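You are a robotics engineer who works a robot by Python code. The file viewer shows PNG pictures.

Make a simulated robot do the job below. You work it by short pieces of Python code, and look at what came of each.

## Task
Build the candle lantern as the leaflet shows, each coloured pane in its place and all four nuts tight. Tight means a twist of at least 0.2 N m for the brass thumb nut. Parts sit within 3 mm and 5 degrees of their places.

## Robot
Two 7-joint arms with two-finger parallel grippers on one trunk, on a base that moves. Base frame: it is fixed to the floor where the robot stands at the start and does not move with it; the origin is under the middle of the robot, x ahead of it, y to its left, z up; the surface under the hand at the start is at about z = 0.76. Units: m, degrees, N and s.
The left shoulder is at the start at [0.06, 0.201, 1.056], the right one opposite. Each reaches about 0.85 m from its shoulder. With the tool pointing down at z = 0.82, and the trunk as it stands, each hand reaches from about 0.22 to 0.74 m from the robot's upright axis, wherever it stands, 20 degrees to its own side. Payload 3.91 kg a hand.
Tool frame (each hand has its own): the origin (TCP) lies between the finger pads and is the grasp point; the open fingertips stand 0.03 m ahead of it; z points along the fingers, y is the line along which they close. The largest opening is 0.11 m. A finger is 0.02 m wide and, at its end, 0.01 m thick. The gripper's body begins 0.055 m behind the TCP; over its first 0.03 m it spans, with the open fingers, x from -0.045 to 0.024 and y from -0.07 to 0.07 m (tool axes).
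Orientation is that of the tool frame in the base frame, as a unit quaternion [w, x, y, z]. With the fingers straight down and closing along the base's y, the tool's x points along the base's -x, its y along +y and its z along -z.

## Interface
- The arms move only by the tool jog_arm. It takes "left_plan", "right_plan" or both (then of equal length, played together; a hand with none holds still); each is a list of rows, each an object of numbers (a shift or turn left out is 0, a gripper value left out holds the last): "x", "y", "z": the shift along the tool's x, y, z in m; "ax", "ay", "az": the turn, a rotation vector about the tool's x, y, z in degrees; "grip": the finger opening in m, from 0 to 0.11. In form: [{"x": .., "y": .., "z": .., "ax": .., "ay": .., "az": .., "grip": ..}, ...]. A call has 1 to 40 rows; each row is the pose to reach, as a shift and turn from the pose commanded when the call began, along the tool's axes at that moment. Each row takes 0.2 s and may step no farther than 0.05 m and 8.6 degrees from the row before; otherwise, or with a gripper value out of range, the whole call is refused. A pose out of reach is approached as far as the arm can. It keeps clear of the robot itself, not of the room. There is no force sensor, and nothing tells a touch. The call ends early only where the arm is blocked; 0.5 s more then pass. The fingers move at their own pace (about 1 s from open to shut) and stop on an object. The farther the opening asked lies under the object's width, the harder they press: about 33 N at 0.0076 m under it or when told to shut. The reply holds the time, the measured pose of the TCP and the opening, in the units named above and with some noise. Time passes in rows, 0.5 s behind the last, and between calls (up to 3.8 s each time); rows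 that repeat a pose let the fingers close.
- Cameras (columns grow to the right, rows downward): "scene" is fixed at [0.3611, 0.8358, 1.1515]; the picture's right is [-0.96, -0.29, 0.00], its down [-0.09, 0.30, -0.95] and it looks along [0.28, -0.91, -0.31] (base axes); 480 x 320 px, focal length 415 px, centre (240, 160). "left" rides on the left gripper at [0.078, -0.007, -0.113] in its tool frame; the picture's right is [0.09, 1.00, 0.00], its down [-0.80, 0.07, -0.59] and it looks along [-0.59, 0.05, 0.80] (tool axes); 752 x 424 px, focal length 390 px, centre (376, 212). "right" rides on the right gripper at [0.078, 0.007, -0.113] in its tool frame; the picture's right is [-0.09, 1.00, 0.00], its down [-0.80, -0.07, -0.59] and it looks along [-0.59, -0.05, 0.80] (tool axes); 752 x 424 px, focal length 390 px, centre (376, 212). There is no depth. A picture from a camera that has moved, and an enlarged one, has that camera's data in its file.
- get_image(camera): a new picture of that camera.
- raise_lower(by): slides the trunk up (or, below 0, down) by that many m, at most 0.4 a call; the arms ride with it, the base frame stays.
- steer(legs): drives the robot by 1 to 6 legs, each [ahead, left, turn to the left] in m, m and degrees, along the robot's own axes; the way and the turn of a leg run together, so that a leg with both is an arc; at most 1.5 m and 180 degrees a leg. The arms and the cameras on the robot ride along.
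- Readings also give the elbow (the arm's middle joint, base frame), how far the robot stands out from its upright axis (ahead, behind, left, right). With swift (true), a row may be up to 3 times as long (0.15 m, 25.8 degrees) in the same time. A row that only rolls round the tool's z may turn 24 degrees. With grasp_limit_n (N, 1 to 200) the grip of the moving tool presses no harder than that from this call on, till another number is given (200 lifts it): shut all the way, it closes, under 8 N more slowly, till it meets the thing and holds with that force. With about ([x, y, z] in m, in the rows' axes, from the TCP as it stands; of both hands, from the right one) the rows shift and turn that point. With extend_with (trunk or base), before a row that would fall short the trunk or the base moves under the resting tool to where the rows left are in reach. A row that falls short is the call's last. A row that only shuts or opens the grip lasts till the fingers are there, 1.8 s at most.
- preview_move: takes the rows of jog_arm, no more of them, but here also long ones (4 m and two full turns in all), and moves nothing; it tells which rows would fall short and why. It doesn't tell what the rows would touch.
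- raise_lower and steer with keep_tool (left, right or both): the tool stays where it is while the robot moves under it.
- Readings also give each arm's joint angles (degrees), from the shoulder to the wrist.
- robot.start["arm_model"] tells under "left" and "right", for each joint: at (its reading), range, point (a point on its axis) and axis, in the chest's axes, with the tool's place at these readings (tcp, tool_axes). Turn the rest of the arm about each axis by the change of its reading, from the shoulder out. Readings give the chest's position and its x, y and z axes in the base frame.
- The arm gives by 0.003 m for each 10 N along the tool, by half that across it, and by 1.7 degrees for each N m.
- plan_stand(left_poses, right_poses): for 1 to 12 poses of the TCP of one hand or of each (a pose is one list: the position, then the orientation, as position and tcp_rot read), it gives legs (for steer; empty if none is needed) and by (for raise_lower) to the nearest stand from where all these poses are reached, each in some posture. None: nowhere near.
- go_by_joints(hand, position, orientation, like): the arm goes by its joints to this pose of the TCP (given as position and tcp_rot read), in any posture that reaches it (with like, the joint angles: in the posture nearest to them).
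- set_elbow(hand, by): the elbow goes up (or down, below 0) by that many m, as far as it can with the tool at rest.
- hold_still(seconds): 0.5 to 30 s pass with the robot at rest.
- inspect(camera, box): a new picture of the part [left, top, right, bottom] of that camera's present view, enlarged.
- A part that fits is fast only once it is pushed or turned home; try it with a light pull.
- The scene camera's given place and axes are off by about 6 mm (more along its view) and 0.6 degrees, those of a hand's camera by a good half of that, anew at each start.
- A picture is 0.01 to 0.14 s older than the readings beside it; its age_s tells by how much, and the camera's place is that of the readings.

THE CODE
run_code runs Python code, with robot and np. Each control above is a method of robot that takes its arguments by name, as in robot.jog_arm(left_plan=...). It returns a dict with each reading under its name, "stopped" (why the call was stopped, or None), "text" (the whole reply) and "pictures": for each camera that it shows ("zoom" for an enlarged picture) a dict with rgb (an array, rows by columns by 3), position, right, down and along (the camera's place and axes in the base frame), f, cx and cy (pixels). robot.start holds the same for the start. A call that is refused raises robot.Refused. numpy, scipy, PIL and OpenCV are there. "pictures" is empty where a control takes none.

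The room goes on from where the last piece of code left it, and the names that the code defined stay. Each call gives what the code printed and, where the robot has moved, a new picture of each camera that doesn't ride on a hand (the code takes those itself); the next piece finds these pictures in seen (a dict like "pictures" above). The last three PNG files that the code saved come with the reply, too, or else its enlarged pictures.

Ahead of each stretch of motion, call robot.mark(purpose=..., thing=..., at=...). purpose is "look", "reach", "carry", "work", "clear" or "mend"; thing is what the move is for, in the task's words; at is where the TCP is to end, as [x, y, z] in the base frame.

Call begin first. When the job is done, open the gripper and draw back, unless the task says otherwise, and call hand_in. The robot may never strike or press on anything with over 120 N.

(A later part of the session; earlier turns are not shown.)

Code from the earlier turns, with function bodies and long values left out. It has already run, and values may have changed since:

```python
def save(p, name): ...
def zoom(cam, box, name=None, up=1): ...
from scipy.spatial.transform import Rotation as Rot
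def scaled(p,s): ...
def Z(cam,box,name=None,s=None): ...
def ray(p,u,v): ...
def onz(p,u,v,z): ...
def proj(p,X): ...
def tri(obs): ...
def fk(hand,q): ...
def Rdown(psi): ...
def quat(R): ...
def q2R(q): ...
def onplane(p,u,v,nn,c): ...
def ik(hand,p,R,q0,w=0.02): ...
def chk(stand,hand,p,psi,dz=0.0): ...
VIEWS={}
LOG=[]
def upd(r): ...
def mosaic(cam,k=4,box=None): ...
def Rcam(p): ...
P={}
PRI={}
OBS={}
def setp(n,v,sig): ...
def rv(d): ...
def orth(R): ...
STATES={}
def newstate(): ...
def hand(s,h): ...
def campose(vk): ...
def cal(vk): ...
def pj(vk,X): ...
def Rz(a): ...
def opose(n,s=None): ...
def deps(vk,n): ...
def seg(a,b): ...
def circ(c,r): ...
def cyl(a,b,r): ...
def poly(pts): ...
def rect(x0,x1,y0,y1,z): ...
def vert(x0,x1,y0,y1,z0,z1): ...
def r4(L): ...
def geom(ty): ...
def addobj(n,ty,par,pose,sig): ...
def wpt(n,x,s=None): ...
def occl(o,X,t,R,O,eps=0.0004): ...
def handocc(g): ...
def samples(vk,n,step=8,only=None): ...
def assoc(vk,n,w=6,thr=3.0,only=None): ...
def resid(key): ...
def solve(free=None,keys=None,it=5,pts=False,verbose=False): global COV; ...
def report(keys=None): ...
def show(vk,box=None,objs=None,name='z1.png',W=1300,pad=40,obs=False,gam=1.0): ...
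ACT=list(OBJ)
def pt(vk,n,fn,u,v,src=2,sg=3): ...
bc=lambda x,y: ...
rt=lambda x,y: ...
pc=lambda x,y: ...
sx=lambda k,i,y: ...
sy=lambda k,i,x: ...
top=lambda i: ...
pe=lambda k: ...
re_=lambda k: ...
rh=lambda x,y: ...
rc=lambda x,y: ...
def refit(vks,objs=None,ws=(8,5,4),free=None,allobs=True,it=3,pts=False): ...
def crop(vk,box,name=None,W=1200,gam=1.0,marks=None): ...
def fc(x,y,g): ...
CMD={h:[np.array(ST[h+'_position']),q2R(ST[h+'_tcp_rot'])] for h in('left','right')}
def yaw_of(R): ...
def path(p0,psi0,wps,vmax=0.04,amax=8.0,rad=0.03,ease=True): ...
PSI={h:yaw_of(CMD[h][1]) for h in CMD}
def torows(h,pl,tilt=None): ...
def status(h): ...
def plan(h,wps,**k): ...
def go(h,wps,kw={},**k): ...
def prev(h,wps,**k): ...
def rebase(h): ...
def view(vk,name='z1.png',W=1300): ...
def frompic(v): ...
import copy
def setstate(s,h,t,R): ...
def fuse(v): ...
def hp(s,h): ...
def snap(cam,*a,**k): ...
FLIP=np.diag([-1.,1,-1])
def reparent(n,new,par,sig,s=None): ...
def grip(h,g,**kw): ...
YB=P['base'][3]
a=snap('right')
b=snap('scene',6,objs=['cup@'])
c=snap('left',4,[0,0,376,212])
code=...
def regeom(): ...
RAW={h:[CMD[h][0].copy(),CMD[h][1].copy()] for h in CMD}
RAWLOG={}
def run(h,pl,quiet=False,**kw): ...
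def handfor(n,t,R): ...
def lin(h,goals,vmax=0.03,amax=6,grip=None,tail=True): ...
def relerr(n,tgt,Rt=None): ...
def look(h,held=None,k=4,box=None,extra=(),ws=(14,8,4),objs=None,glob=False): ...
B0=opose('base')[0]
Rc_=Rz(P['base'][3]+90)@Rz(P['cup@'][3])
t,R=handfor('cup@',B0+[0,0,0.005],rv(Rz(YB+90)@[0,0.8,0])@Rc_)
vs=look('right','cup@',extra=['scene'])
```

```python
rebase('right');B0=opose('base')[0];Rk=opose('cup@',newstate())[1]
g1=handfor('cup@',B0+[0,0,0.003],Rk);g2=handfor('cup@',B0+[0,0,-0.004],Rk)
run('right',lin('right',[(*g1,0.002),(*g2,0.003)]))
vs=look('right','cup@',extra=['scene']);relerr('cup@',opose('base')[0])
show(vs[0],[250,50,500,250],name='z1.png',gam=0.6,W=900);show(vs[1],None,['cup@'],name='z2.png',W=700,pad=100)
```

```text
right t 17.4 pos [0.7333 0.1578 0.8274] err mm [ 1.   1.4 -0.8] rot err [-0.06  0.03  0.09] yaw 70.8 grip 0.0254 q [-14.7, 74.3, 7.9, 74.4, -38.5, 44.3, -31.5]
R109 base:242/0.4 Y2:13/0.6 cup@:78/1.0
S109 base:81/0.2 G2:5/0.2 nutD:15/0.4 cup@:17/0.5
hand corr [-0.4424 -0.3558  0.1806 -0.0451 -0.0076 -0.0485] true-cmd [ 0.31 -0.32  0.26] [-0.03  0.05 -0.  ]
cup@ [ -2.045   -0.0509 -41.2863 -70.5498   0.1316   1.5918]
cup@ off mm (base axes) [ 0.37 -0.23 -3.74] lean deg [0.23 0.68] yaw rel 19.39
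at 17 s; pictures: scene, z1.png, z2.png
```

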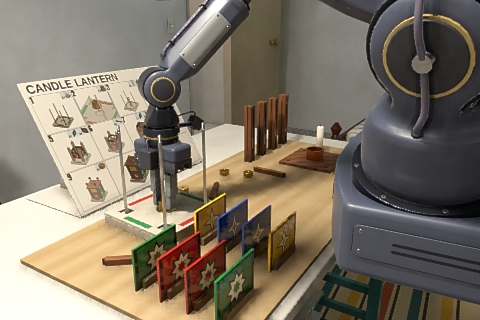

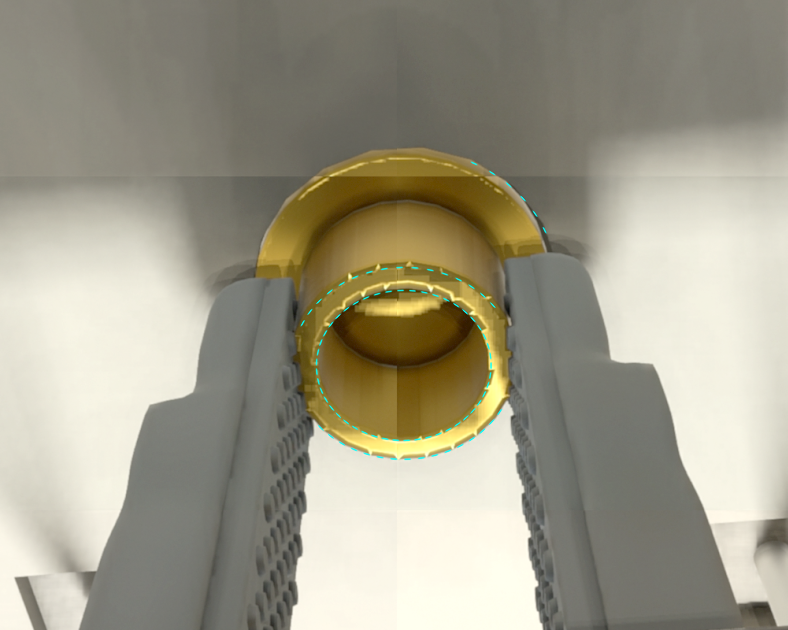

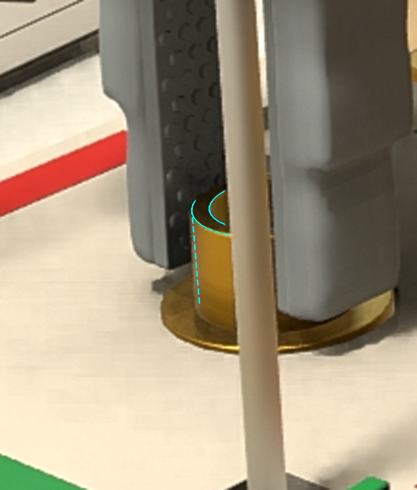

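```python
rebase('right');p,R=CMD['right']
run('right',lin('right',[(p+[0,0,-0.0015],R)]))
robot.mark(purpose='clear',thing='candle cup',at=[*p[:2],1.0])
grip('right',0.04,quiet=True)
addobj('cupF','cup','base',[0,0,-0.004,0,0,0],[0.001,0.001,0.001,1e-6,0.5,0.5]);ACT.remove('cup@');ACT.append('cupF')
cd=opose('candle')[0];print(cd)
robot.mark(purpose='reach',thing='candle',at=[*cd[:2],0.84])
go('right',[(p+[0,0,0.19],YB+90),([0.53,-0.33,1.0],YB+90),(cd+[0,0,0.18],YB+90),(cd+[0,0,0.135],YB+90)],rad=0.04,vmax=0.045)
vs=look('right',ws=(20,12,6,4));refit(vs,ws=(5,4),pts=True);print(P['candle'],P['sh_candle'],P['roof'])
b=snap('scene',6,objs=['cupF']);refit([b],['cupF'],free=['cupF'],allobs=False);print(P['cupF'])
show(vs[0],[0,0,752,300],name='z1.png');show(b,None,['cupF'],name='z2.png',W=700,pad=100)
```

```text
right t 17.7 pos [0.7333 0.1578 0.8274] err mm [0.7 1.7 0.5] rot err [-0.09  0.07  0.09] yaw 70.8 grip 0.0254 q [-14.7, 74.3, 7.8, 74.3, -38.5, 44.4, -31.5]
[ 0.5008 -0.4039  0.7677]
right t 23.8 pos [ 0.503  -0.404   0.9021] err mm [ 2.2 -0.1 -0.6] rot err [0.09 0.07 0.04] yaw 70.8 grip 0.0405 q [52.0, 40.2, 6.0, 81.2, -24.2, 46.0, -112.6]
R112 post3:36/0.5 post4:63/0.6 candle:74/0.5 roof:106/0.4 rail2:36/0.6
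hand corr [-0.1519 -0.5906 -0.1326 -0.1215 -0.0635 -0.0182] true-cmd [ 2.75 -0.64 -0.69] [-0.07 -0.    0.02]
[ 0.5008 -0.404  -0.0002  0.     -0.2921  0.1929] [0.01   0.0749] [  0.5004  -0.2985   0.     -14.5462   0.       0.    ]
[ 0.0001  0.0005 -0.0044  0.      0.1494  0.1932]
at 24 s; pictures: scene, z1.png, z2.png
```

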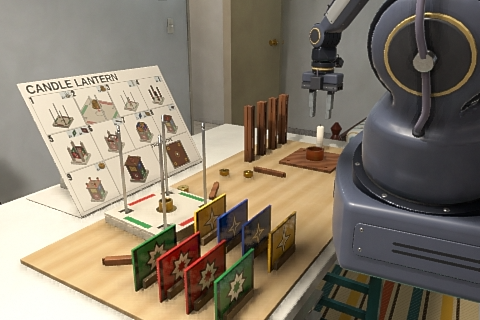

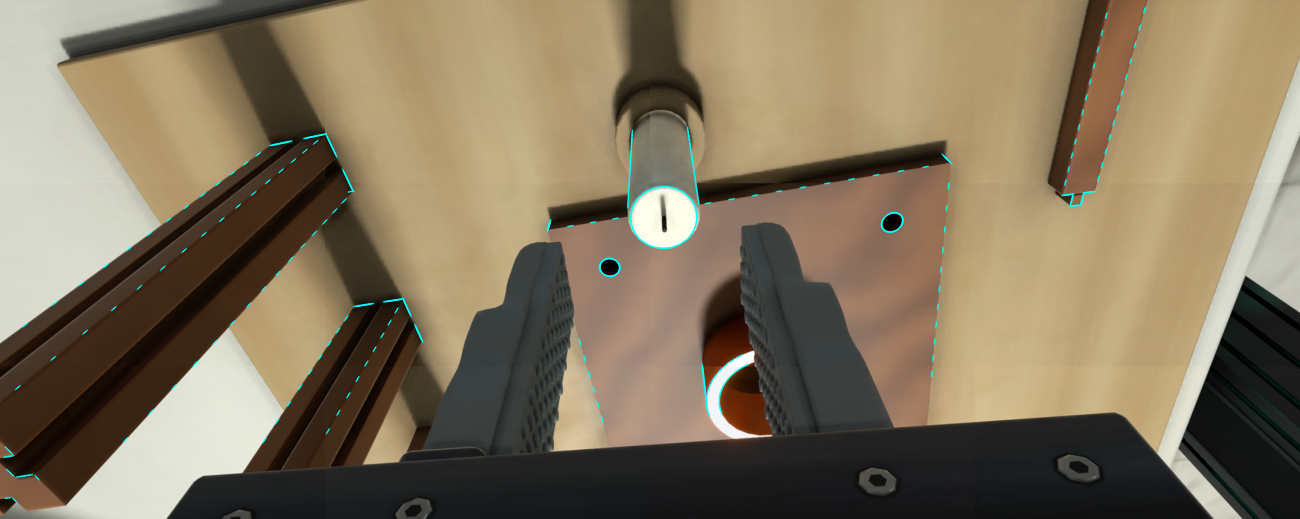

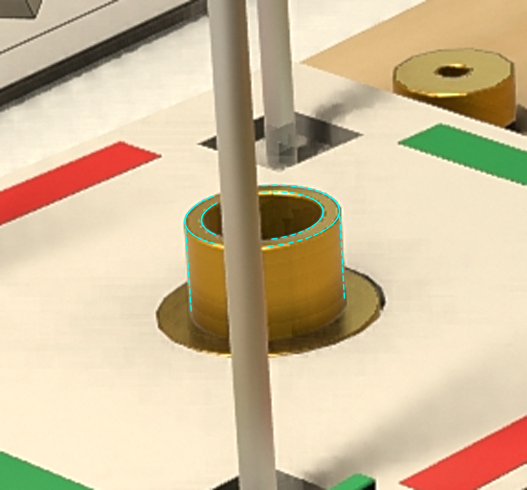

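```python
rebase('right');cd=wpt('candle',[0,0,0.06]);cd[2]=P['zb'][0]+0.072
run('right',lin('right',[(cd,Rdown(YB+90))],0.025,grip=0.034))
vs=look('right',ws=(20,12,6,4));s=newstate();print((hand(s,'right')[1]@FLIP).T@(wpt('candle',[0,0,0.06])-hand(s,'right')[0])*1000)
show(vs[0],[150,0,650,300],name='z1.png',W=900)
```

```text
right t 24.9 pos [ 0.4994 -0.4024  0.8408] err mm [-1.6  1.2  0.8] rot err [ 0.03  0.16 -0.12] yaw 70.6 grip 0.0334 q [52.9, 47.6, 4.6, 79.8, -25.7, 39.9, -112.0]
R113 post3:28/0.4 post4:36/0.5 candle:80/1.2 roof:40/0.3 rail2:41/0.4
hand corr [ 0.1825 -0.3375  0.5138  0.0223 -0.0136  0.0628] true-cmd [-1.2   0.06  1.01] [0.02 0.12 0.03]
[  0.347  -1.182 -13.212]
at 25 s; pictures: scene, z1.png
```

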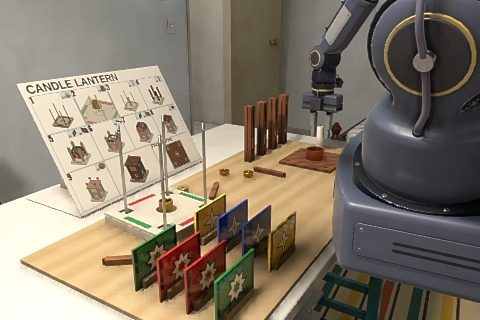

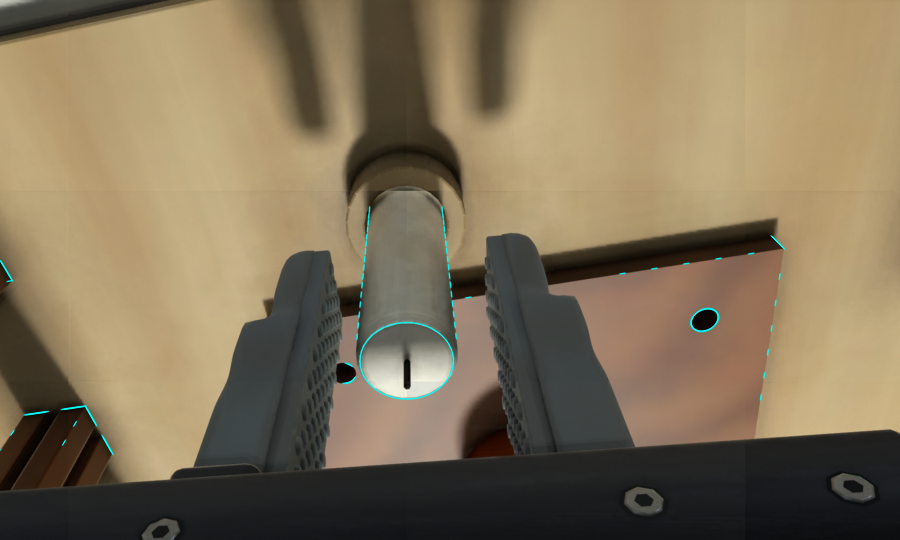

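```python
def closeon(h,n,pt_,force,sig,new=None,g=0.0):
    rebase(h);t,R=CMD[h];y=R[:,1];d=y*(y@(wpt(n,pt_)-t));s=newstate()
    reparent(n,new or n+'@',h,sig,s);m=new or n+'@';dy=(R.T@d)[1];P[m][1]-=dy;PRI[m][0][1]-=dy
    if np.linalg.norm(d)>0.0004: run(h,lin(h,[(t+d,R)],grip=g)*4,grasp_limit_n=force)
    else: grip(h,g,grasp_limit_n=force)
closeon('right','candle',[0,0,0.06],15,[0.001,0.0005,0.001,1e-6,0.7,1.5]);print(P['candle@'])
p=CMD['right'][0];C0=opose('cupF')[0]
robot.mark(purpose='carry',thing='candle',at=[*C0[:2],0.865])
go('right',[(p+[0,0,0.18],YB+90),([0.55,-0.28,1.06],YB+90),([*C0[:2],1.06],YB+90),([*C0[:2],0.896],YB+90)],rad=0.04,vmax=0.045)
vs=look('right','candle@',extra=['scene'],ws=(24,12,6,4));refit(vs,['cupF'],free=['cupF'],ws=(5,4));print(P['cupF'])
relerr('candle@',wpt('cupF',[0,0,0.023]))
show(vs[0],[0,0,752,300],name='z1.png');show(vs[1],None,['candle@','cupF'],name='z2.png',W=1000,pad=50)
```

```text
right t 26.2 pos [ 0.5012 -0.4029  0.8406] err mm [ 0.3  1.1 -0.4] rot err [-0.05 -0.28  0.01] yaw 70.8 grip 0.0197 q [53.0, 47.6, 4.8, 79.7, -25.6, 39.7, -112.1]
[  0.      -0.      -0.0732 -70.7737  -0.0302   0.3186]
right t 31.9 pos [0.7327 0.1555 0.8952] err mm [ 0.5 -0.2 -0.8] rot err [0.   0.   0.04] yaw 70.8 grip 0.0195 q [-14.1, 66.6, 13.4, 76.9, -40.7, 52.4, -29.7]
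R115 base:254/0.2 B2:30/0.4 Y2:43/0.4 R1:23/0.2 R2:19/0.3 G2:18/0.2 rail4:12/0.5 cupF:84/1.3 candle@:50/0.5
S115 base:59/0.2 nutD:13/0.7 cupF:18/0.4 candle@:28/0.8
hand corr [-0.3427 -0.4574  0.2878 -0.05   -0.0706 -0.0066] true-cmd [-0.05 -0.44 -0.4 ] [-0.05 -0.1   0.02]
candle@ [ -0.8477   0.2403 -74.5784 -70.7737   0.3786   1.3775]
[ 0.0002  0.0004 -0.0045  0.     -0.0763  0.089 ]
candle@ off mm (base axes) [-0.13 -1.21 11.68] lean deg [0.26 1.39] yaw rel 19.22
at 32 s; pictures: scene, z1.png, z2.png
```

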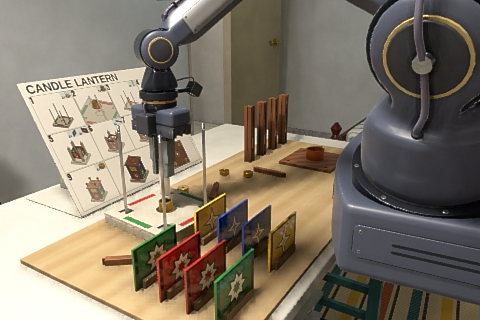

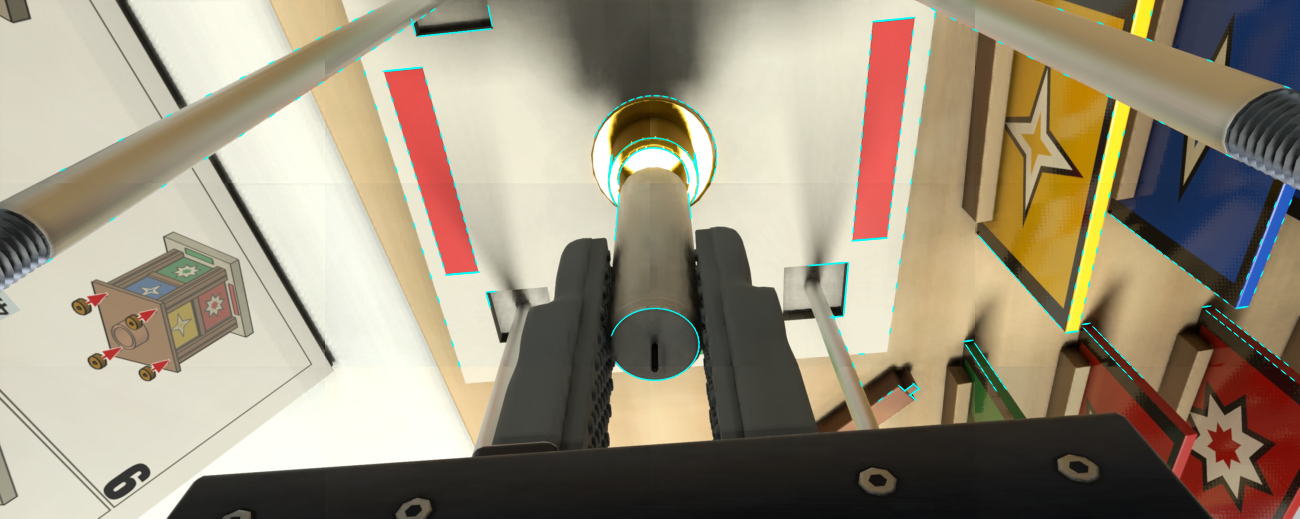

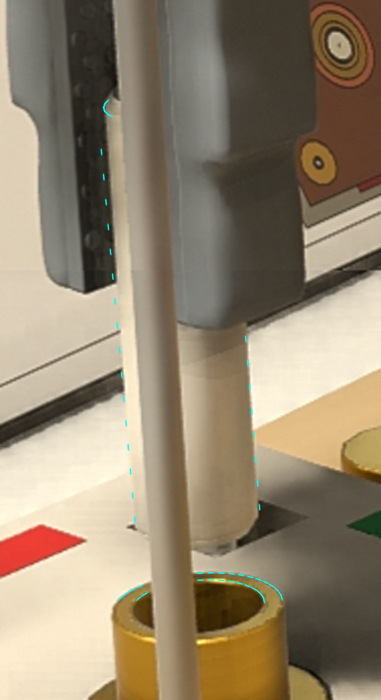

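```python
show(vs[0],[335,45,425,135],['candle@','cupF'],name='z1.png',W=1100,gam=0.8);u=pj(vs[1],opose('candle@',newstate())[0])[0]/6
show(vs[1],[u[0]-14,u[1]-16,u[0]+14,u[1]+16],['candle@','cupF'],name='z2.png',W=1100)
for vk in vs: 
    I,T,U,uu,nn=OBS[(vk,'candle@')];print(vk,np.c_[I,T,resid((vk,'candle@'))*1.5][I==0].round(2).T)
```

```text
R115 [[ 0.    0.    0.    0.    0.    0.    0.    0.    0.    0.    0.  ]
 [ 0.06  0.12  0.18  0.24  0.06  0.12  0.18  0.24  0.29  0.35  0.41]
 [-1.46 -1.42 -0.21 -0.33  1.48  1.12  0.09  0.33  0.28  0.13 -0.08]]
S115 [[ 0.    0.    0.    0.    0.    0.    0.    0.    0.    0.    0.    0.    0.    0.    0.    0.    0.    0.    0.    0.    0.    0.    0.    0.  ]
 [ 0.06  0.12  0.18  0.24  0.29  0.35  0.41  0.47  0.53  0.59  0.65  0.71  0.76  0.82  0.88  0.94  0.06  0.12  0.18  0.24  0.29  0.35  0.41  0.47]
 [ 3.68 -0.35 -0.39  0.03 -0.17 -0.55 -0.72 -1.19 -1.7  -3.75 -1.81 -2.15 -2.44 -2.77 -3.06 -3.36  0.75  1.25  0.76  0.52  0.17  0.01 -0.24 -0.69]]
at 32 s; pictures: z1.png, z2.png
```

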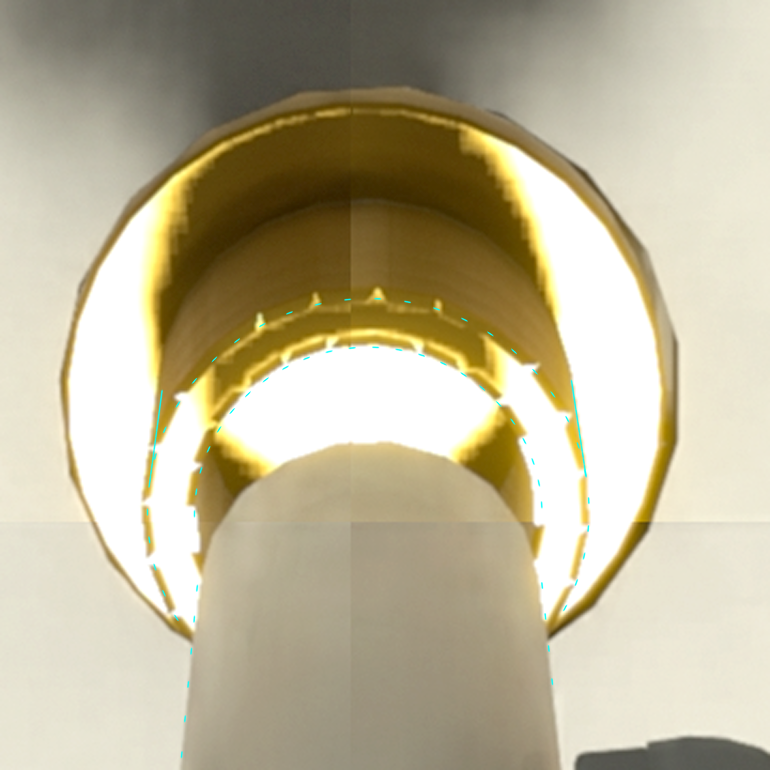

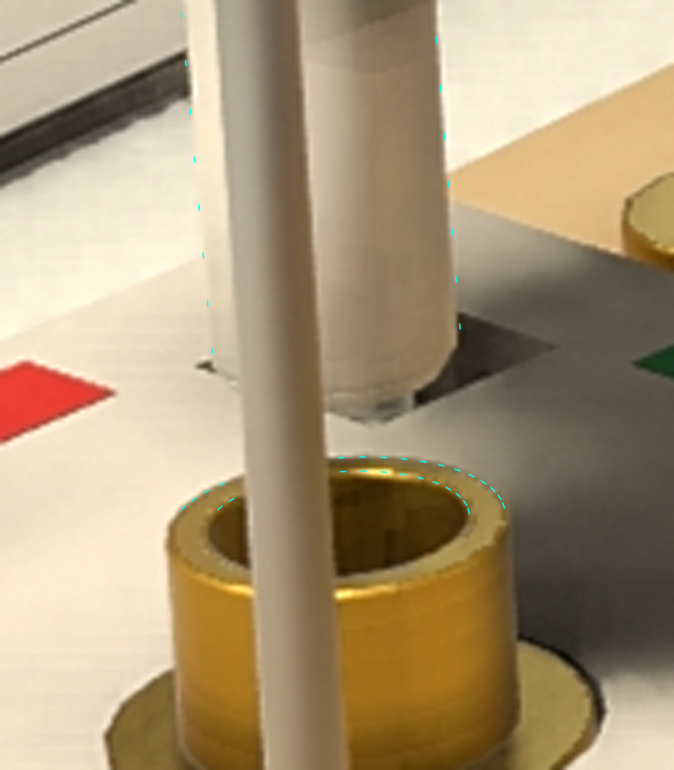

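```python
P['candle@']=PRI['candle@'][0].copy()
for w in(6,4):
    for vk in vs: assoc(vk,'candle@',w,only=[0])
    solve(free=['candle@'],keys=[(vk,'candle@') for vk in vs])
print(P['candle@']);relerr('candle@',wpt('cupF',[0,0,0.023]))
rebase('right');Rk=opose('candle@',newstate())[1];C0=opose('cupF')[0]
g1=handfor('candle@',C0+[0,0,0.027],Rk);g2=handfor('candle@',C0+[0,0,0.0065],Rk)
run('right',lin('right',[(*g1,0.004),(*g2,0.005)]))
vs=look('right',None,extra=[],ws=(14,8,4),objs=['base','Y2','B2']);relerr('candle@',opose('cupF')[0])
b=snap('scene',6,objs=['candle@','cupF'])
show(vs[0],[250,50,500,250],name='z1.png',gam=0.8,W=900);show(b,None,['candle@','cupF'],name='z2.png',W=1000,pad=50)
```

```text
[ -0.0004   0.0001  -0.0732 -70.7737   0.0525   0.0841]
candle@ off mm (base axes) [-0.03 -0.79 13.05] lean deg [-0.06  0.1 ] yaw rel 19.23
right t 34.0 pos [0.7326 0.1579 0.8666] err mm [0.2 1.9 0.5] rot err [0.05 0.1  0.02] yaw 70.8 grip 0.0195 q [-13.9, 69.9, 12.2, 76.0, -41.7, 49.7, -29.2]
R116 base:277/0.2 Y2:42/0.4 B2:12/0.2
hand corr [-0.4939 -0.6997  0.0273 -0.0033 -0.006   0.0334] true-cmd [-0.27  0.11  1.07] [-0.01  0.06  0.02]
candle@ off mm (base axes) [-0.36 -0.02  7.57] lean deg [-0.01  0.13] yaw rel 19.26
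at 34 s; pictures: scene, z1.png, z2.png
```

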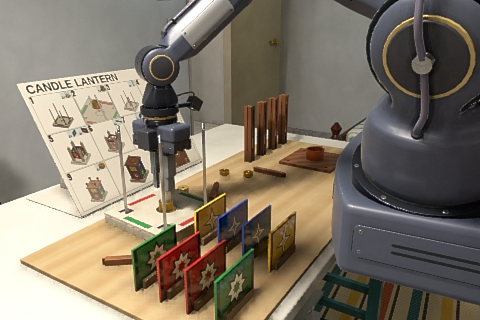

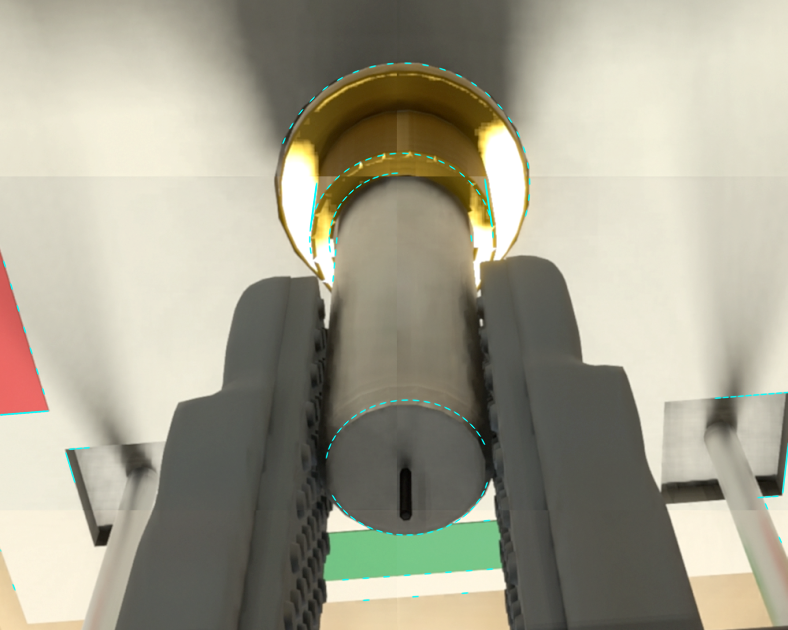

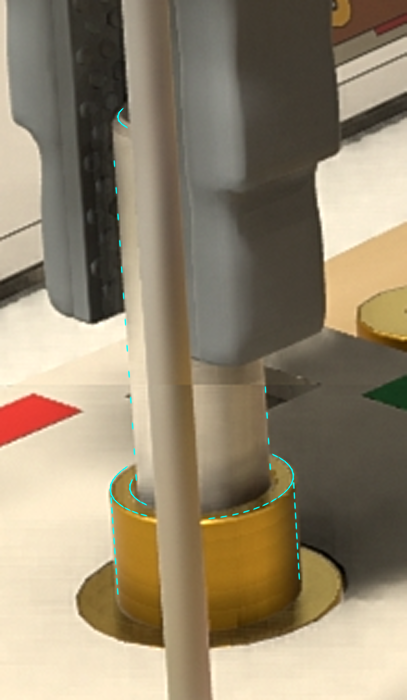

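```python
rebase('right');p,R=CMD['right']
run('right',lin('right',[(p+[0.0002,0,-0.0055],R,0.003)]))
vs=look('right',None,ws=(14,8,4),objs=['base','Y2','B2']);relerr('candle@',opose('cupF')[0])
show(vs[0],[300,130,460,290],name='z1.png',gam=0.8,W=800)
```

```text
right t 34.8 pos [0.7321 0.1571 0.8629] err mm [-0.3  1.   1.3] rot err [ 0.07  0.04 -0.16] yaw 70.6 grip 0.0195 q [-13.9, 70.4, 12.0, 75.8, -41.8, 49.4, -29.2]
R117 base:279/0.2 Y2:42/0.4 B2:11/0.2
hand corr [ 0.7834 -0.6996  0.3987 -0.042  -0.109   0.0299] true-cmd [-0.19  0.24  1.99] [-0.01 -0.07 -0.04]
candle@ off mm (base axes) [-0.35  0.22  4.06] lean deg [-0.08  0.12] yaw rel 19.21
at 35 s; pictures: scene, z1.png
```

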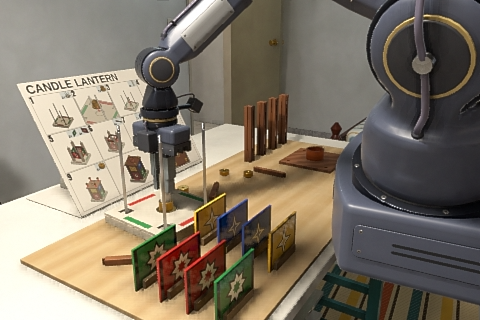

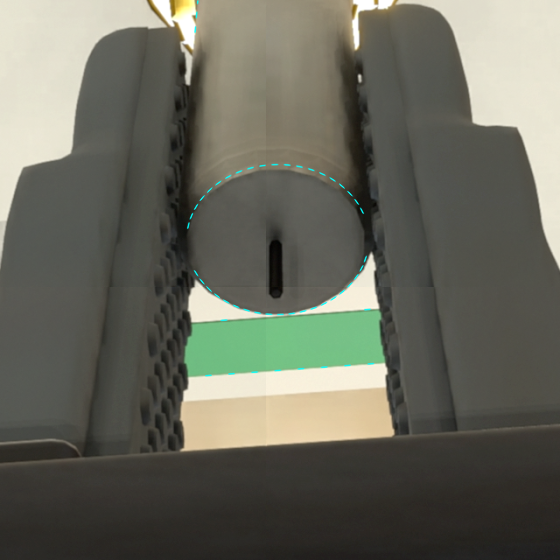

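```python
p=CMD['right'][0].copy()
robot.mark(purpose='clear',thing='candle',at=[*p[:2],1.01])
grip('right',0.038,quiet=True)
addobj('candleF','candle','base',[0,0.0004,0,0,0,0],[0.001,0.001,0.001,1e-6,1.5,1.5]);ACT.remove('candle@');ACT.append('candleF')
def topost(n,p,zup=1.015):
    t=opose(n)[0];g=np.r_[t[:2],P['zb'][0]+0.158-0.015];ps=P[n][3]+90
    robot.mark(purpose='reach',thing='corner post',at=list(g))
    pl=plan('right',[([*p[:2],zup],PSI['right']),([*g[:2],zup-0.01],ps),(g+[0,0,0.05],ps),(g,ps)],rad=0.035,vmax=0.045)
    run('right',pl)
    vs=look('right',ws=(30,16,8,4));s=newstate();print('post in hand frame',(hand(s,'right')[1]@FLIP).T@(wpt(n,[0,0,0.14])-hand(s,'right')[0])*1000,'yaw diff',P[n][3]+90-yaw_of(hand(s,'right')[1]))
    return vs
vs=topost('post1',p);show(vs[0],[0,0,752,300],name='z1.png',gam=0.7)
```

```text
right t 40.0 pos [ 0.6772 -0.2397  0.9103] err mm [ 1.2  1.8 -0.7] rot err [ 0.25  0.05 -0.07] yaw 75.8 grip 0.0382 q [30.2, 48.7, 14.7, 78.7, -38.3, 52.6, -82.2]
R119 post1:105/0.5 post2:23/0.8 roof:17/0.3 rail1:35/0.4
hand corr [-0.1285 -0.7375 -0.0695 -0.0554 -0.0259  0.0244] true-cmd [ 0.22  0.38 -0.22] [ 0.19  0.   -0.07]
post in hand frame [-0.4283  0.1143 -2.7789] yaw diff 0.07184979786643453
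at 40 s; pictures: scene, z1.png
```

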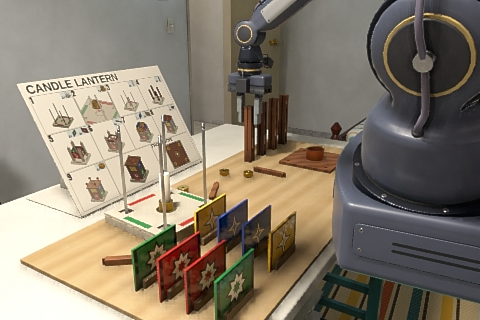

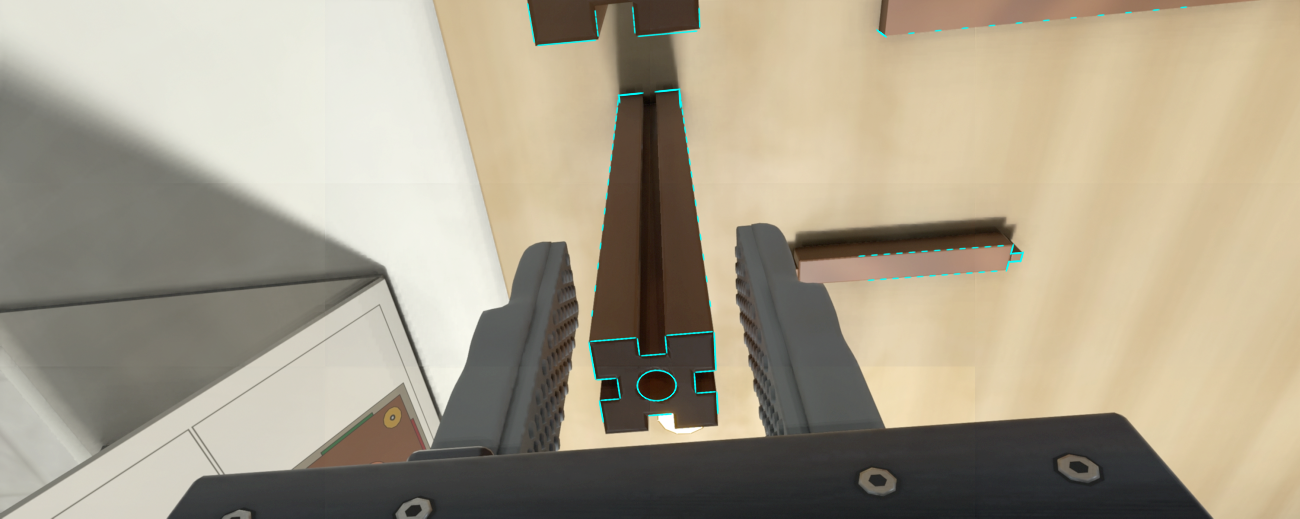

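```python
RODS={'A':(-1,-1),'B':(-1,1),'C':(1,1),'D':(1,-1)}
def rod(k,z): return wpt('base',[RODS[k][0]*0.055,RODS[k][1]*0.055,z])
HR=P['sh_base'][8]
def carrypost(n,k):
    closeon('right',n,[0,0,0.14],30,[0.0015,0.0005,0.001,1,0.5,1]);m=n+'@';p=CMD['right'][0];YB=P['base'][3]
    t,R=handfor(m,rod(k,HR+0.008),Rz(YB));robot.mark(purpose='carry',thing='corner post',at=list(t-[0,0,0.185]))
    d=(t-p)*[1,1,0];d/=np.linalg.norm(d)
    go('right',[(p+[0,0,0.07],PSI['right']),(np.r_[p[:2]+d[:2]*0.17,t[2]+0.012],yaw_of(R)),(t+[0,0,0.012],yaw_of(R)),(t,yaw_of(R))],rad=0.04,vmax=0.04)
    return measurepost(m,k,ws=(24,12,6,4))
def measurepost(m,k,ws=(10,6,4),left=False):
    vs=look('right',m,extra=['scene']+(['left'] if left else []),ws=ws);relerr(m,rod(k,HR));return vs
vs=carrypost('post1','D')
show(vs[0],[0,0,752,300],name='z1.png',gam=0.7);show(vs[1],None,['post1@'],name='z2.png',W=1300,pad=100)
```

```text
right t 40.8 pos [ 0.6766 -0.2413  0.9107] err mm [ 0.4 -0.1 -0. ] rot err [-0.01  0.14  0.01] yaw 75.8 grip 0.0216 q [30.1, 48.8, 14.7, 78.4, -38.3, 52.8, -82.2]
right t 44.6 pos [0.7645 0.0877 1.1121] err mm [-1.4  2.1 -2.3] rot err [-0.32  0.05  0.35] yaw 71.0 grip 0.0216 q [-11.9, 49.6, 20.7, 62.4, -34.1, 81.9, -44.5]
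R121 base:315/0.3 Y1:46/0.4 B1:49/0.2 B2:69/0.3 Y2:83/0.2 G1:82/0.1 R1:83/0.4 R2:83/0.3 G2:82/0.1 rail4:19/0.5 cupF:48/0.9 candleF:48/1.0 post1@:84/0.3
S121 base:12/1.2 post1@:66/0.3
hand corr [ 0.5912 -0.0516  0.6911  0.0521  0.001  -0.0151] true-cmd [-0.47  1.59 -0.71] [-0.23  0.07  0.33]
post1@ [   0.1481    0.0574 -143.3451  -89.9669    0.0715    0.1878]
post1@ off mm (base axes) [-1.    1.31  6.72] lean deg [0.06 0.43] yaw rel 0.29
at 45 s; pictures: scene, z1.png, z2.png
```

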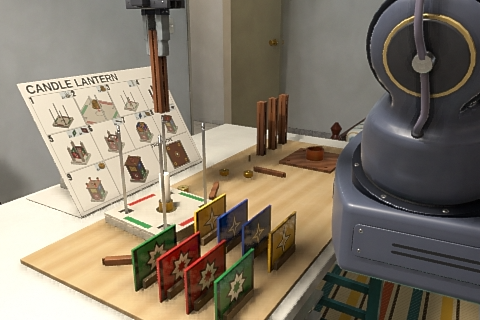

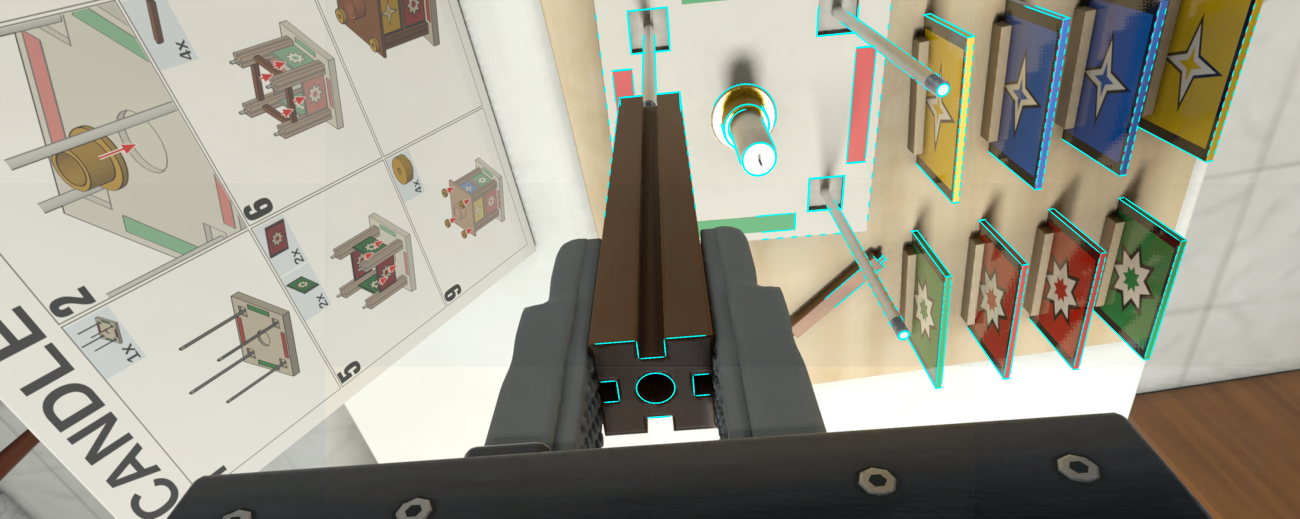

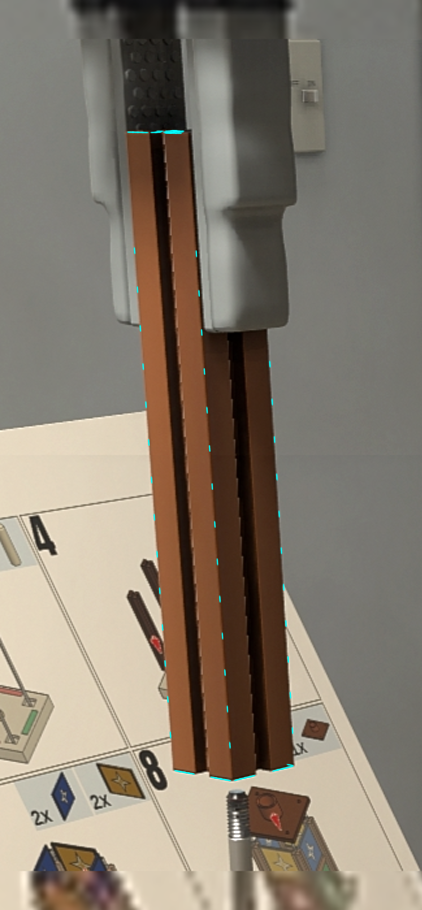

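```python
def postto(m,k,zs):
    rebase('right');YB=P['base'][3]
    run('right',lin('right',[(*handfor(m,rod(k,z),Rz(YB)),v) for z,v in zs]))
postto('post1@','D',[(HR+0.004,0.002),(HR-0.005,0.003)])
vs=measurepost('post1@','D')
show(vs[0],[300,0,460,120],name='z1.png',gam=0.7,W=800);show(vs[1],None,['post1@'],name='z2.png',W=1300,pad=100)
```

```text
right t 46.3 pos [0.7642 0.0851 1.1006] err mm [-1.2  0.4 -1.3] rot err [-0.05 -0.22 -0.26] yaw 70.5 grip 0.0216 q [-11.0, 49.4, 20.4, 64.9, -34.2, 79.1, -43.7]
R122 base:324/0.3 Y1:45/0.3 B1:49/0.2 B2:71/0.3 Y2:83/0.3 G1:82/0.2 R1:83/0.4 R2:83/0.3 G2:78/0.2 rail4:20/0.5 cupF:51/1.0 candleF:48/1.0 post1@:86/0.4
S122 base:6/0.1 post1@:65/0.3
hand corr [-0.1501 -0.4106  0.4069 -0.0103 -0.065  -0.0255] true-cmd [-1.47 -0.33 -0.94] [-0.12 -0.31 -0.21]
post1@ [   0.1264    0.0743 -143.29    -89.9197    0.0759    0.1813]
post1@ off mm (base axes) [-0.47 -0.85 -5.88] lean deg [-0.33  0.01] yaw rel -0.16
at 46 s; pictures: scene, z1.png, z2.png
```

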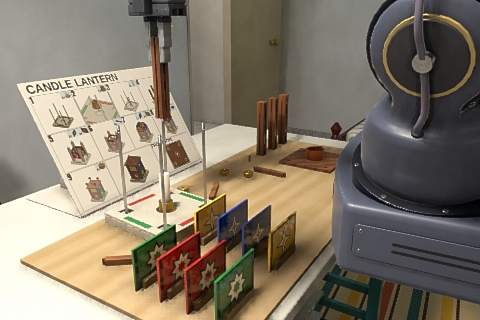

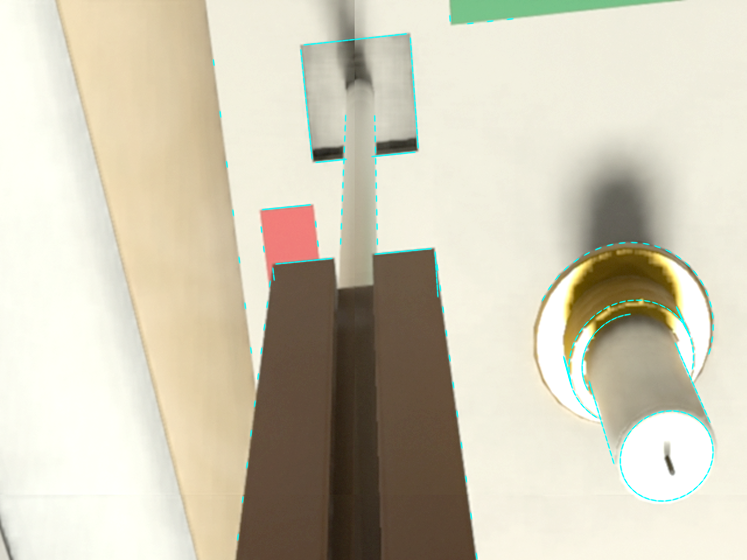

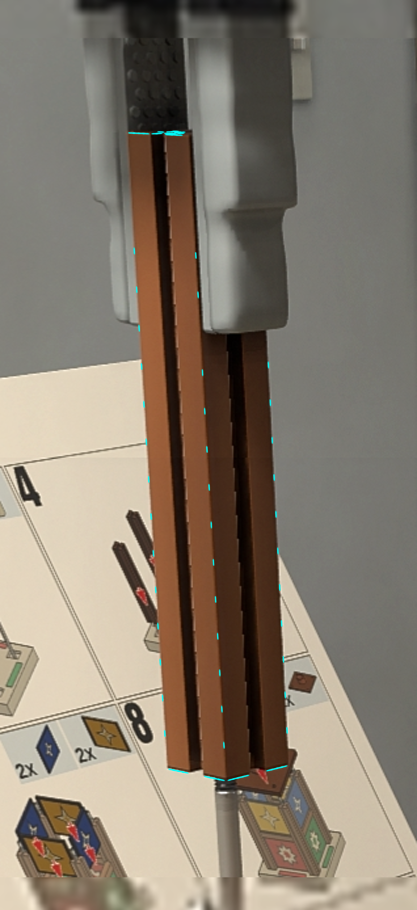

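```python
def hist(h,last=30):
    for s in sorted(RAWLOG)[-last:]:
        if s in STATES and any(v.get('s')==s and v['cam']==h for v in VIEWS.values()):
            t,R=hand(s,h);t0,R0=RAWLOG[s][h];L=LOG[s-1]
            print(s,np.round(t,3),'true-raw',np.round((t-t0)*1e3,1),np.round(Rot.from_matrix(R@R0.T).as_rotvec(degrees=True),2),'read-raw',np.round((np.array(L[h+'_position'])-t0)*1e3,1),L['chest position'],L['chest axes'][2][:2])
hist('right')
```

```text
8 [0.731 0.156 0.838] true-raw [-1.  -0.2  0.6] [ 0.21  0.11 -0.04] read-raw [-0.9  0.3 -0.3] [0.2156, 0.2245, 1.1395] [0.0022, 0.0004]
9 [0.733 0.156 0.828] true-raw [-0.7 -0.4  0.8] [ 0.17  0.16 -0.04] read-raw [-0.1  1.  -0.1] [0.2155, 0.2245, 1.1395] [0.0021, 0.0004]
12 [ 0.504 -0.405  0.902] true-raw [ 1.7 -1.3 -0.8] [ 0.14  0.21 -0.  ] read-raw [ 1.  -0.7 -0.6] [0.2155, 0.2213, 1.1401] [0.0013, -0.001]
13 [ 0.5   -0.404  0.841] true-raw [ 0.3 -1.   0.3] [0.16 0.33 0.03] read-raw [-0.1  0.1  0.1] [0.2156, 0.2211, 1.1401] [0.0013, -0.0011]
15 [0.732 0.155 0.896] true-raw [ 0.3 -1.5  0.1] [0.11 0.23 0.05] read-raw [ 0.8 -1.3 -0.3] [0.2162, 0.2245, 1.1386] [0.002, 0.0003]
16 [0.732 0.156 0.867] true-raw [-0.1 -1.4  1.2] [0.1  0.29 0.07] read-raw [0.4 0.4 0.7] [0.2162, 0.2245, 1.1386] [0.0021, 0.0004]
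17 [0.732 0.156 0.864] true-raw [-0.3 -1.1  3.2] [0.09 0.22 0.03] read-raw [-0.4 -0.4  2.5] [0.2159, 0.2245, 1.1387] [0.0018, 0.0004]
19 [ 0.676 -0.241  0.911] true-raw [ 0.8 -1.1  0.6] [ 0.29  0.29 -0.  ] read-raw [1.9 0.3 0.1] [0.2164, 0.2235, 1.1399] [0.0017, -0.0007]
21 [0.765 0.087 1.114] true-raw [ 1.4 -0.6  1.1] [0.06 0.36 0.33] read-raw [ 0.5 -0.1 -0.5] [0.2153, 0.2248, 1.1383] [0.002, 0.0001]
22 [0.764 0.084 1.101] true-raw [-0.1 -0.9  0.1] [-0.06  0.05  0.12] read-raw [ 0.2 -0.1 -0.3] [0.2153, 0.2248, 1.1382] [0.002, 0.0002]
at 46 s; pictures: none, as the robot has not moved
```

```python
OFF={'right':[np.array([-0.0001,-0.001,0.0006]),np.array([0.11,0.21,0.05])],'left':None}
def rebase(h,a=0.4):
    s=newstate();t,R=hand(s,h)
    if OFF[h] is not None and a<1:
        t0,R0=RAW[h];w=Rot.from_matrix(R@R0.T).as_rotvec(degrees=True)
        t=t0+a*(t-t0)+(1-a)*OFF[h][0];R=rv(a*w+(1-a)*OFF[h][1])@R0
    CMD[h]=[t,R];PSI[h]=PSI[h]+(yaw_of(R)-PSI[h]+180)%360-180
postto('post1@','D',[(HR-0.02,0.01),(0.02,0.022),(0.003,0.009),(-0.005,0.004)])
vs=look('right','post1@',extra=['scene'],ws=(14,8,4));relerr('post1@',rod('D',0))
show(vs[0],[0,0,752,300],name='z1.png',gam=0.7);show(vs[1],None,['post1@'],name='z2.png',W=1300,pad=100)
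```

```text
right t 49.6 pos [0.7664 0.0859 0.9287] err mm [ 1.   1.2 -0.5] rot err [ 0.17  0.08 -0.05] yaw 70.6 grip 0.0216 q [-6.2, 62.8, 16.1, 72.0, -40.1, 58.7, -40.0]
R123 base:313/0.3 B2:33/0.4 Y2:78/0.4 R1:5/0.1 R2:1/0.1 G2:3/0.2 cupF:40/1.9 candleF:26/0.5 post1@:57/0.4
S123 base:83/0.3 nutD:27/0.4 cupF:35/0.6 candleF:36/0.3 post1@:35/0.7
hand corr [-0.6277 -0.9171  0.8073  0.0262  0.0205 -0.0836] true-cmd [ 0.3  -0.55  0.38] [ 0.19  0.04 -0.13]
post1@ [   0.1239    0.0957 -143.2686  -89.857     0.0839    0.1778]
post1@ off mm (base axes) [ 0.19 -0.02 -4.6 ] lean deg [ 0.11 -0.17] yaw rel -0.07
at 50 s; pictures: scene, z1.png, z2.png
```

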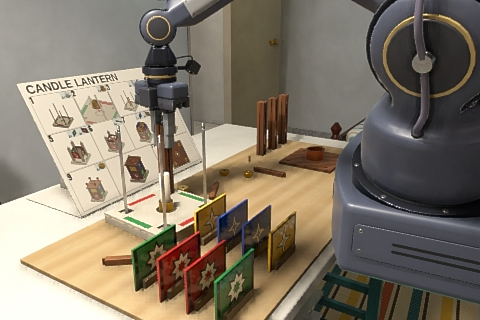

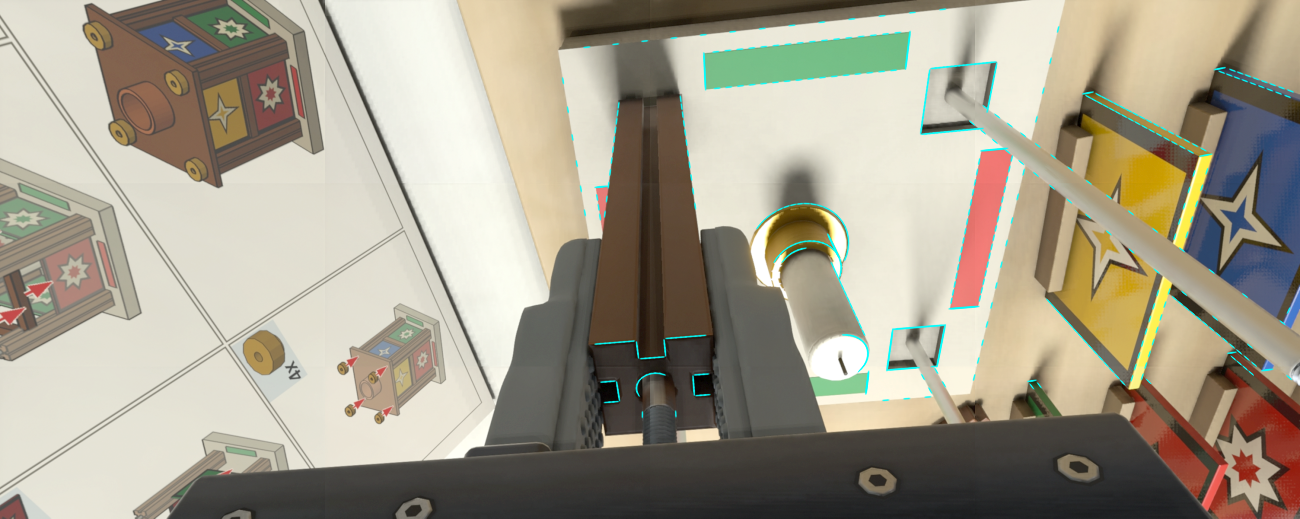

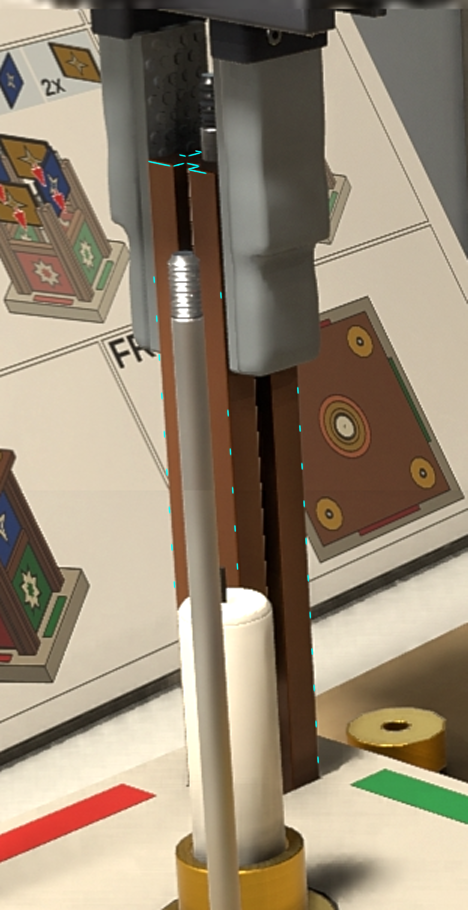

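```python
def leavepost(m,k):
    p=CMD['right'][0].copy();robot.mark(purpose='clear',thing='corner post',at=[*p[:2],1.015])
    grip('right',0.036,quiet=True)
    addobj('post'+k,'post','base',[RODS[k][0]*0.055,RODS[k][1]*0.055,-0.005,0,0,0],[0.0005,0.0005,0.001,1.5,0.3,0.3]);ACT.remove(m);ACT.append('post'+k);return p
p=leavepost('post1@','D')
vs=topost('post2',p,zup=1.02);show(vs[0],[200,0,560,300],name='z1.png',gam=0.7,W=700)
```

```text
right t 54.6 pos [ 0.6599 -0.3086  0.9084] err mm [ 1.1  0.8 -2.6] rot err [ 0.09  0.07 -0.06] yaw 75.0 grip 0.0362 q [36.7, 49.8, 15.2, 71.3, -36.1, 55.5, -92.0]
R125 post2:97/0.7 post3:28/0.8 roof:122/0.3 rail1:11/0.2
hand corr [-0.5933 -0.9554  0.5437  0.0105 -0.0822  0.0415] true-cmd [ 0.92 -0.96 -1.55] [ 0.07 -0.03  0.02]
post in hand frame [ 0.6942  1.1377 -1.4464] yaw diff -0.018914921279630903
at 55 s; pictures: scene, z1.png
```

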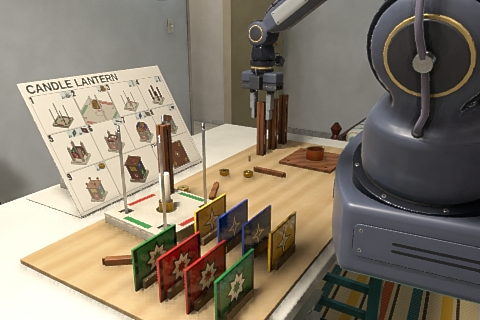

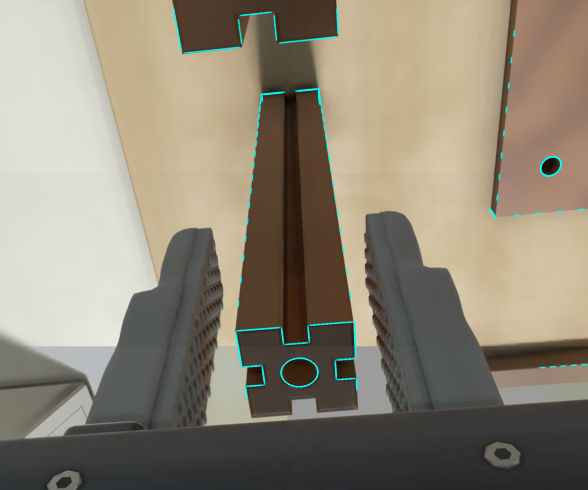

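```python
def closeon(h,n,pt_,force,sig,new=None,g=0.0,thr=0.0005):
    s=newstate();th,Rh=hand(s,h);dy=Rh[:,1]@(wpt(n,pt_)-th)
    rebase(h);t,R=CMD[h];y=R[:,1];d=y*(y@(wpt(n,pt_)-t));m=new or n+'@'
    reparent(n,m,h,sig,s);P[m][1]-=dy;PRI[m][0][1]-=dy
    if np.linalg.norm(d)>thr: run(h,lin(h,[(t+d,R)],grip=g)*4,grasp_limit_n=force)
    else: grip(h,g,grasp_limit_n=force)
t=rod('C',HR+0.008+0.143+0.012);p=CMD['right'][0]
r=robot.preview_move(right_plan=torows('right',plan('right',[(p+[0,0,0.07],75),([0.72,-0.1,t[2]],70.7),(t,70.7)])));print(r['text'])
if 'every row is in reach' in r['text']:
    vs=carrypost('post2','C')
    show(vs[0],[200,0,752,300],name='z1.png',gam=0.7,W=900);show(vs[1],None,['post2@'],name='z2.png',W=1000,pad=100)
```

```text
every row is in reach
right t 55.8 pos [ 0.6602 -0.3083  0.9086] err mm [ 1.   1.5 -1.9] rot err [ 0.11  0.12 -0.05] yaw 75.0 grip 0.0215 q [36.6, 49.9, 15.2, 71.1, -36.1, 55.9, -92.1]
right t 59.9 pos [0.8025 0.19   1.1118] err mm [ 0.8  1.6 -1.2] rot err [-0.07  0.09  0.26] yaw 71.0 grip 0.0215 q [-23.5, 64.5, 20.5, 40.1, -35.0, 89.9, -41.3]
R127 base:185/0.3 G1:81/0.2 R1:83/0.3 R2:83/0.3 G2:83/0.2 rail4:42/0.6 post2@:83/0.4
S127 base:12/0.6 post2@:55/0.3
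hand corr [-0.4686 -0.5963  0.8161  0.0389 -0.0384 -0.1023] true-cmd [ 0.21  0.73 -0.42] [-0.08 -0.02  0.08]
post2@ [  -0.1983    0.1914 -141.6867  -89.8878    0.1115    0.211 ]
post2@ off mm (base axes) [-0.12 -0.3   7.34] lean deg [0.07 0.28] yaw rel 0.22
at 60 s; pictures: scene, z1.png, z2.png
```

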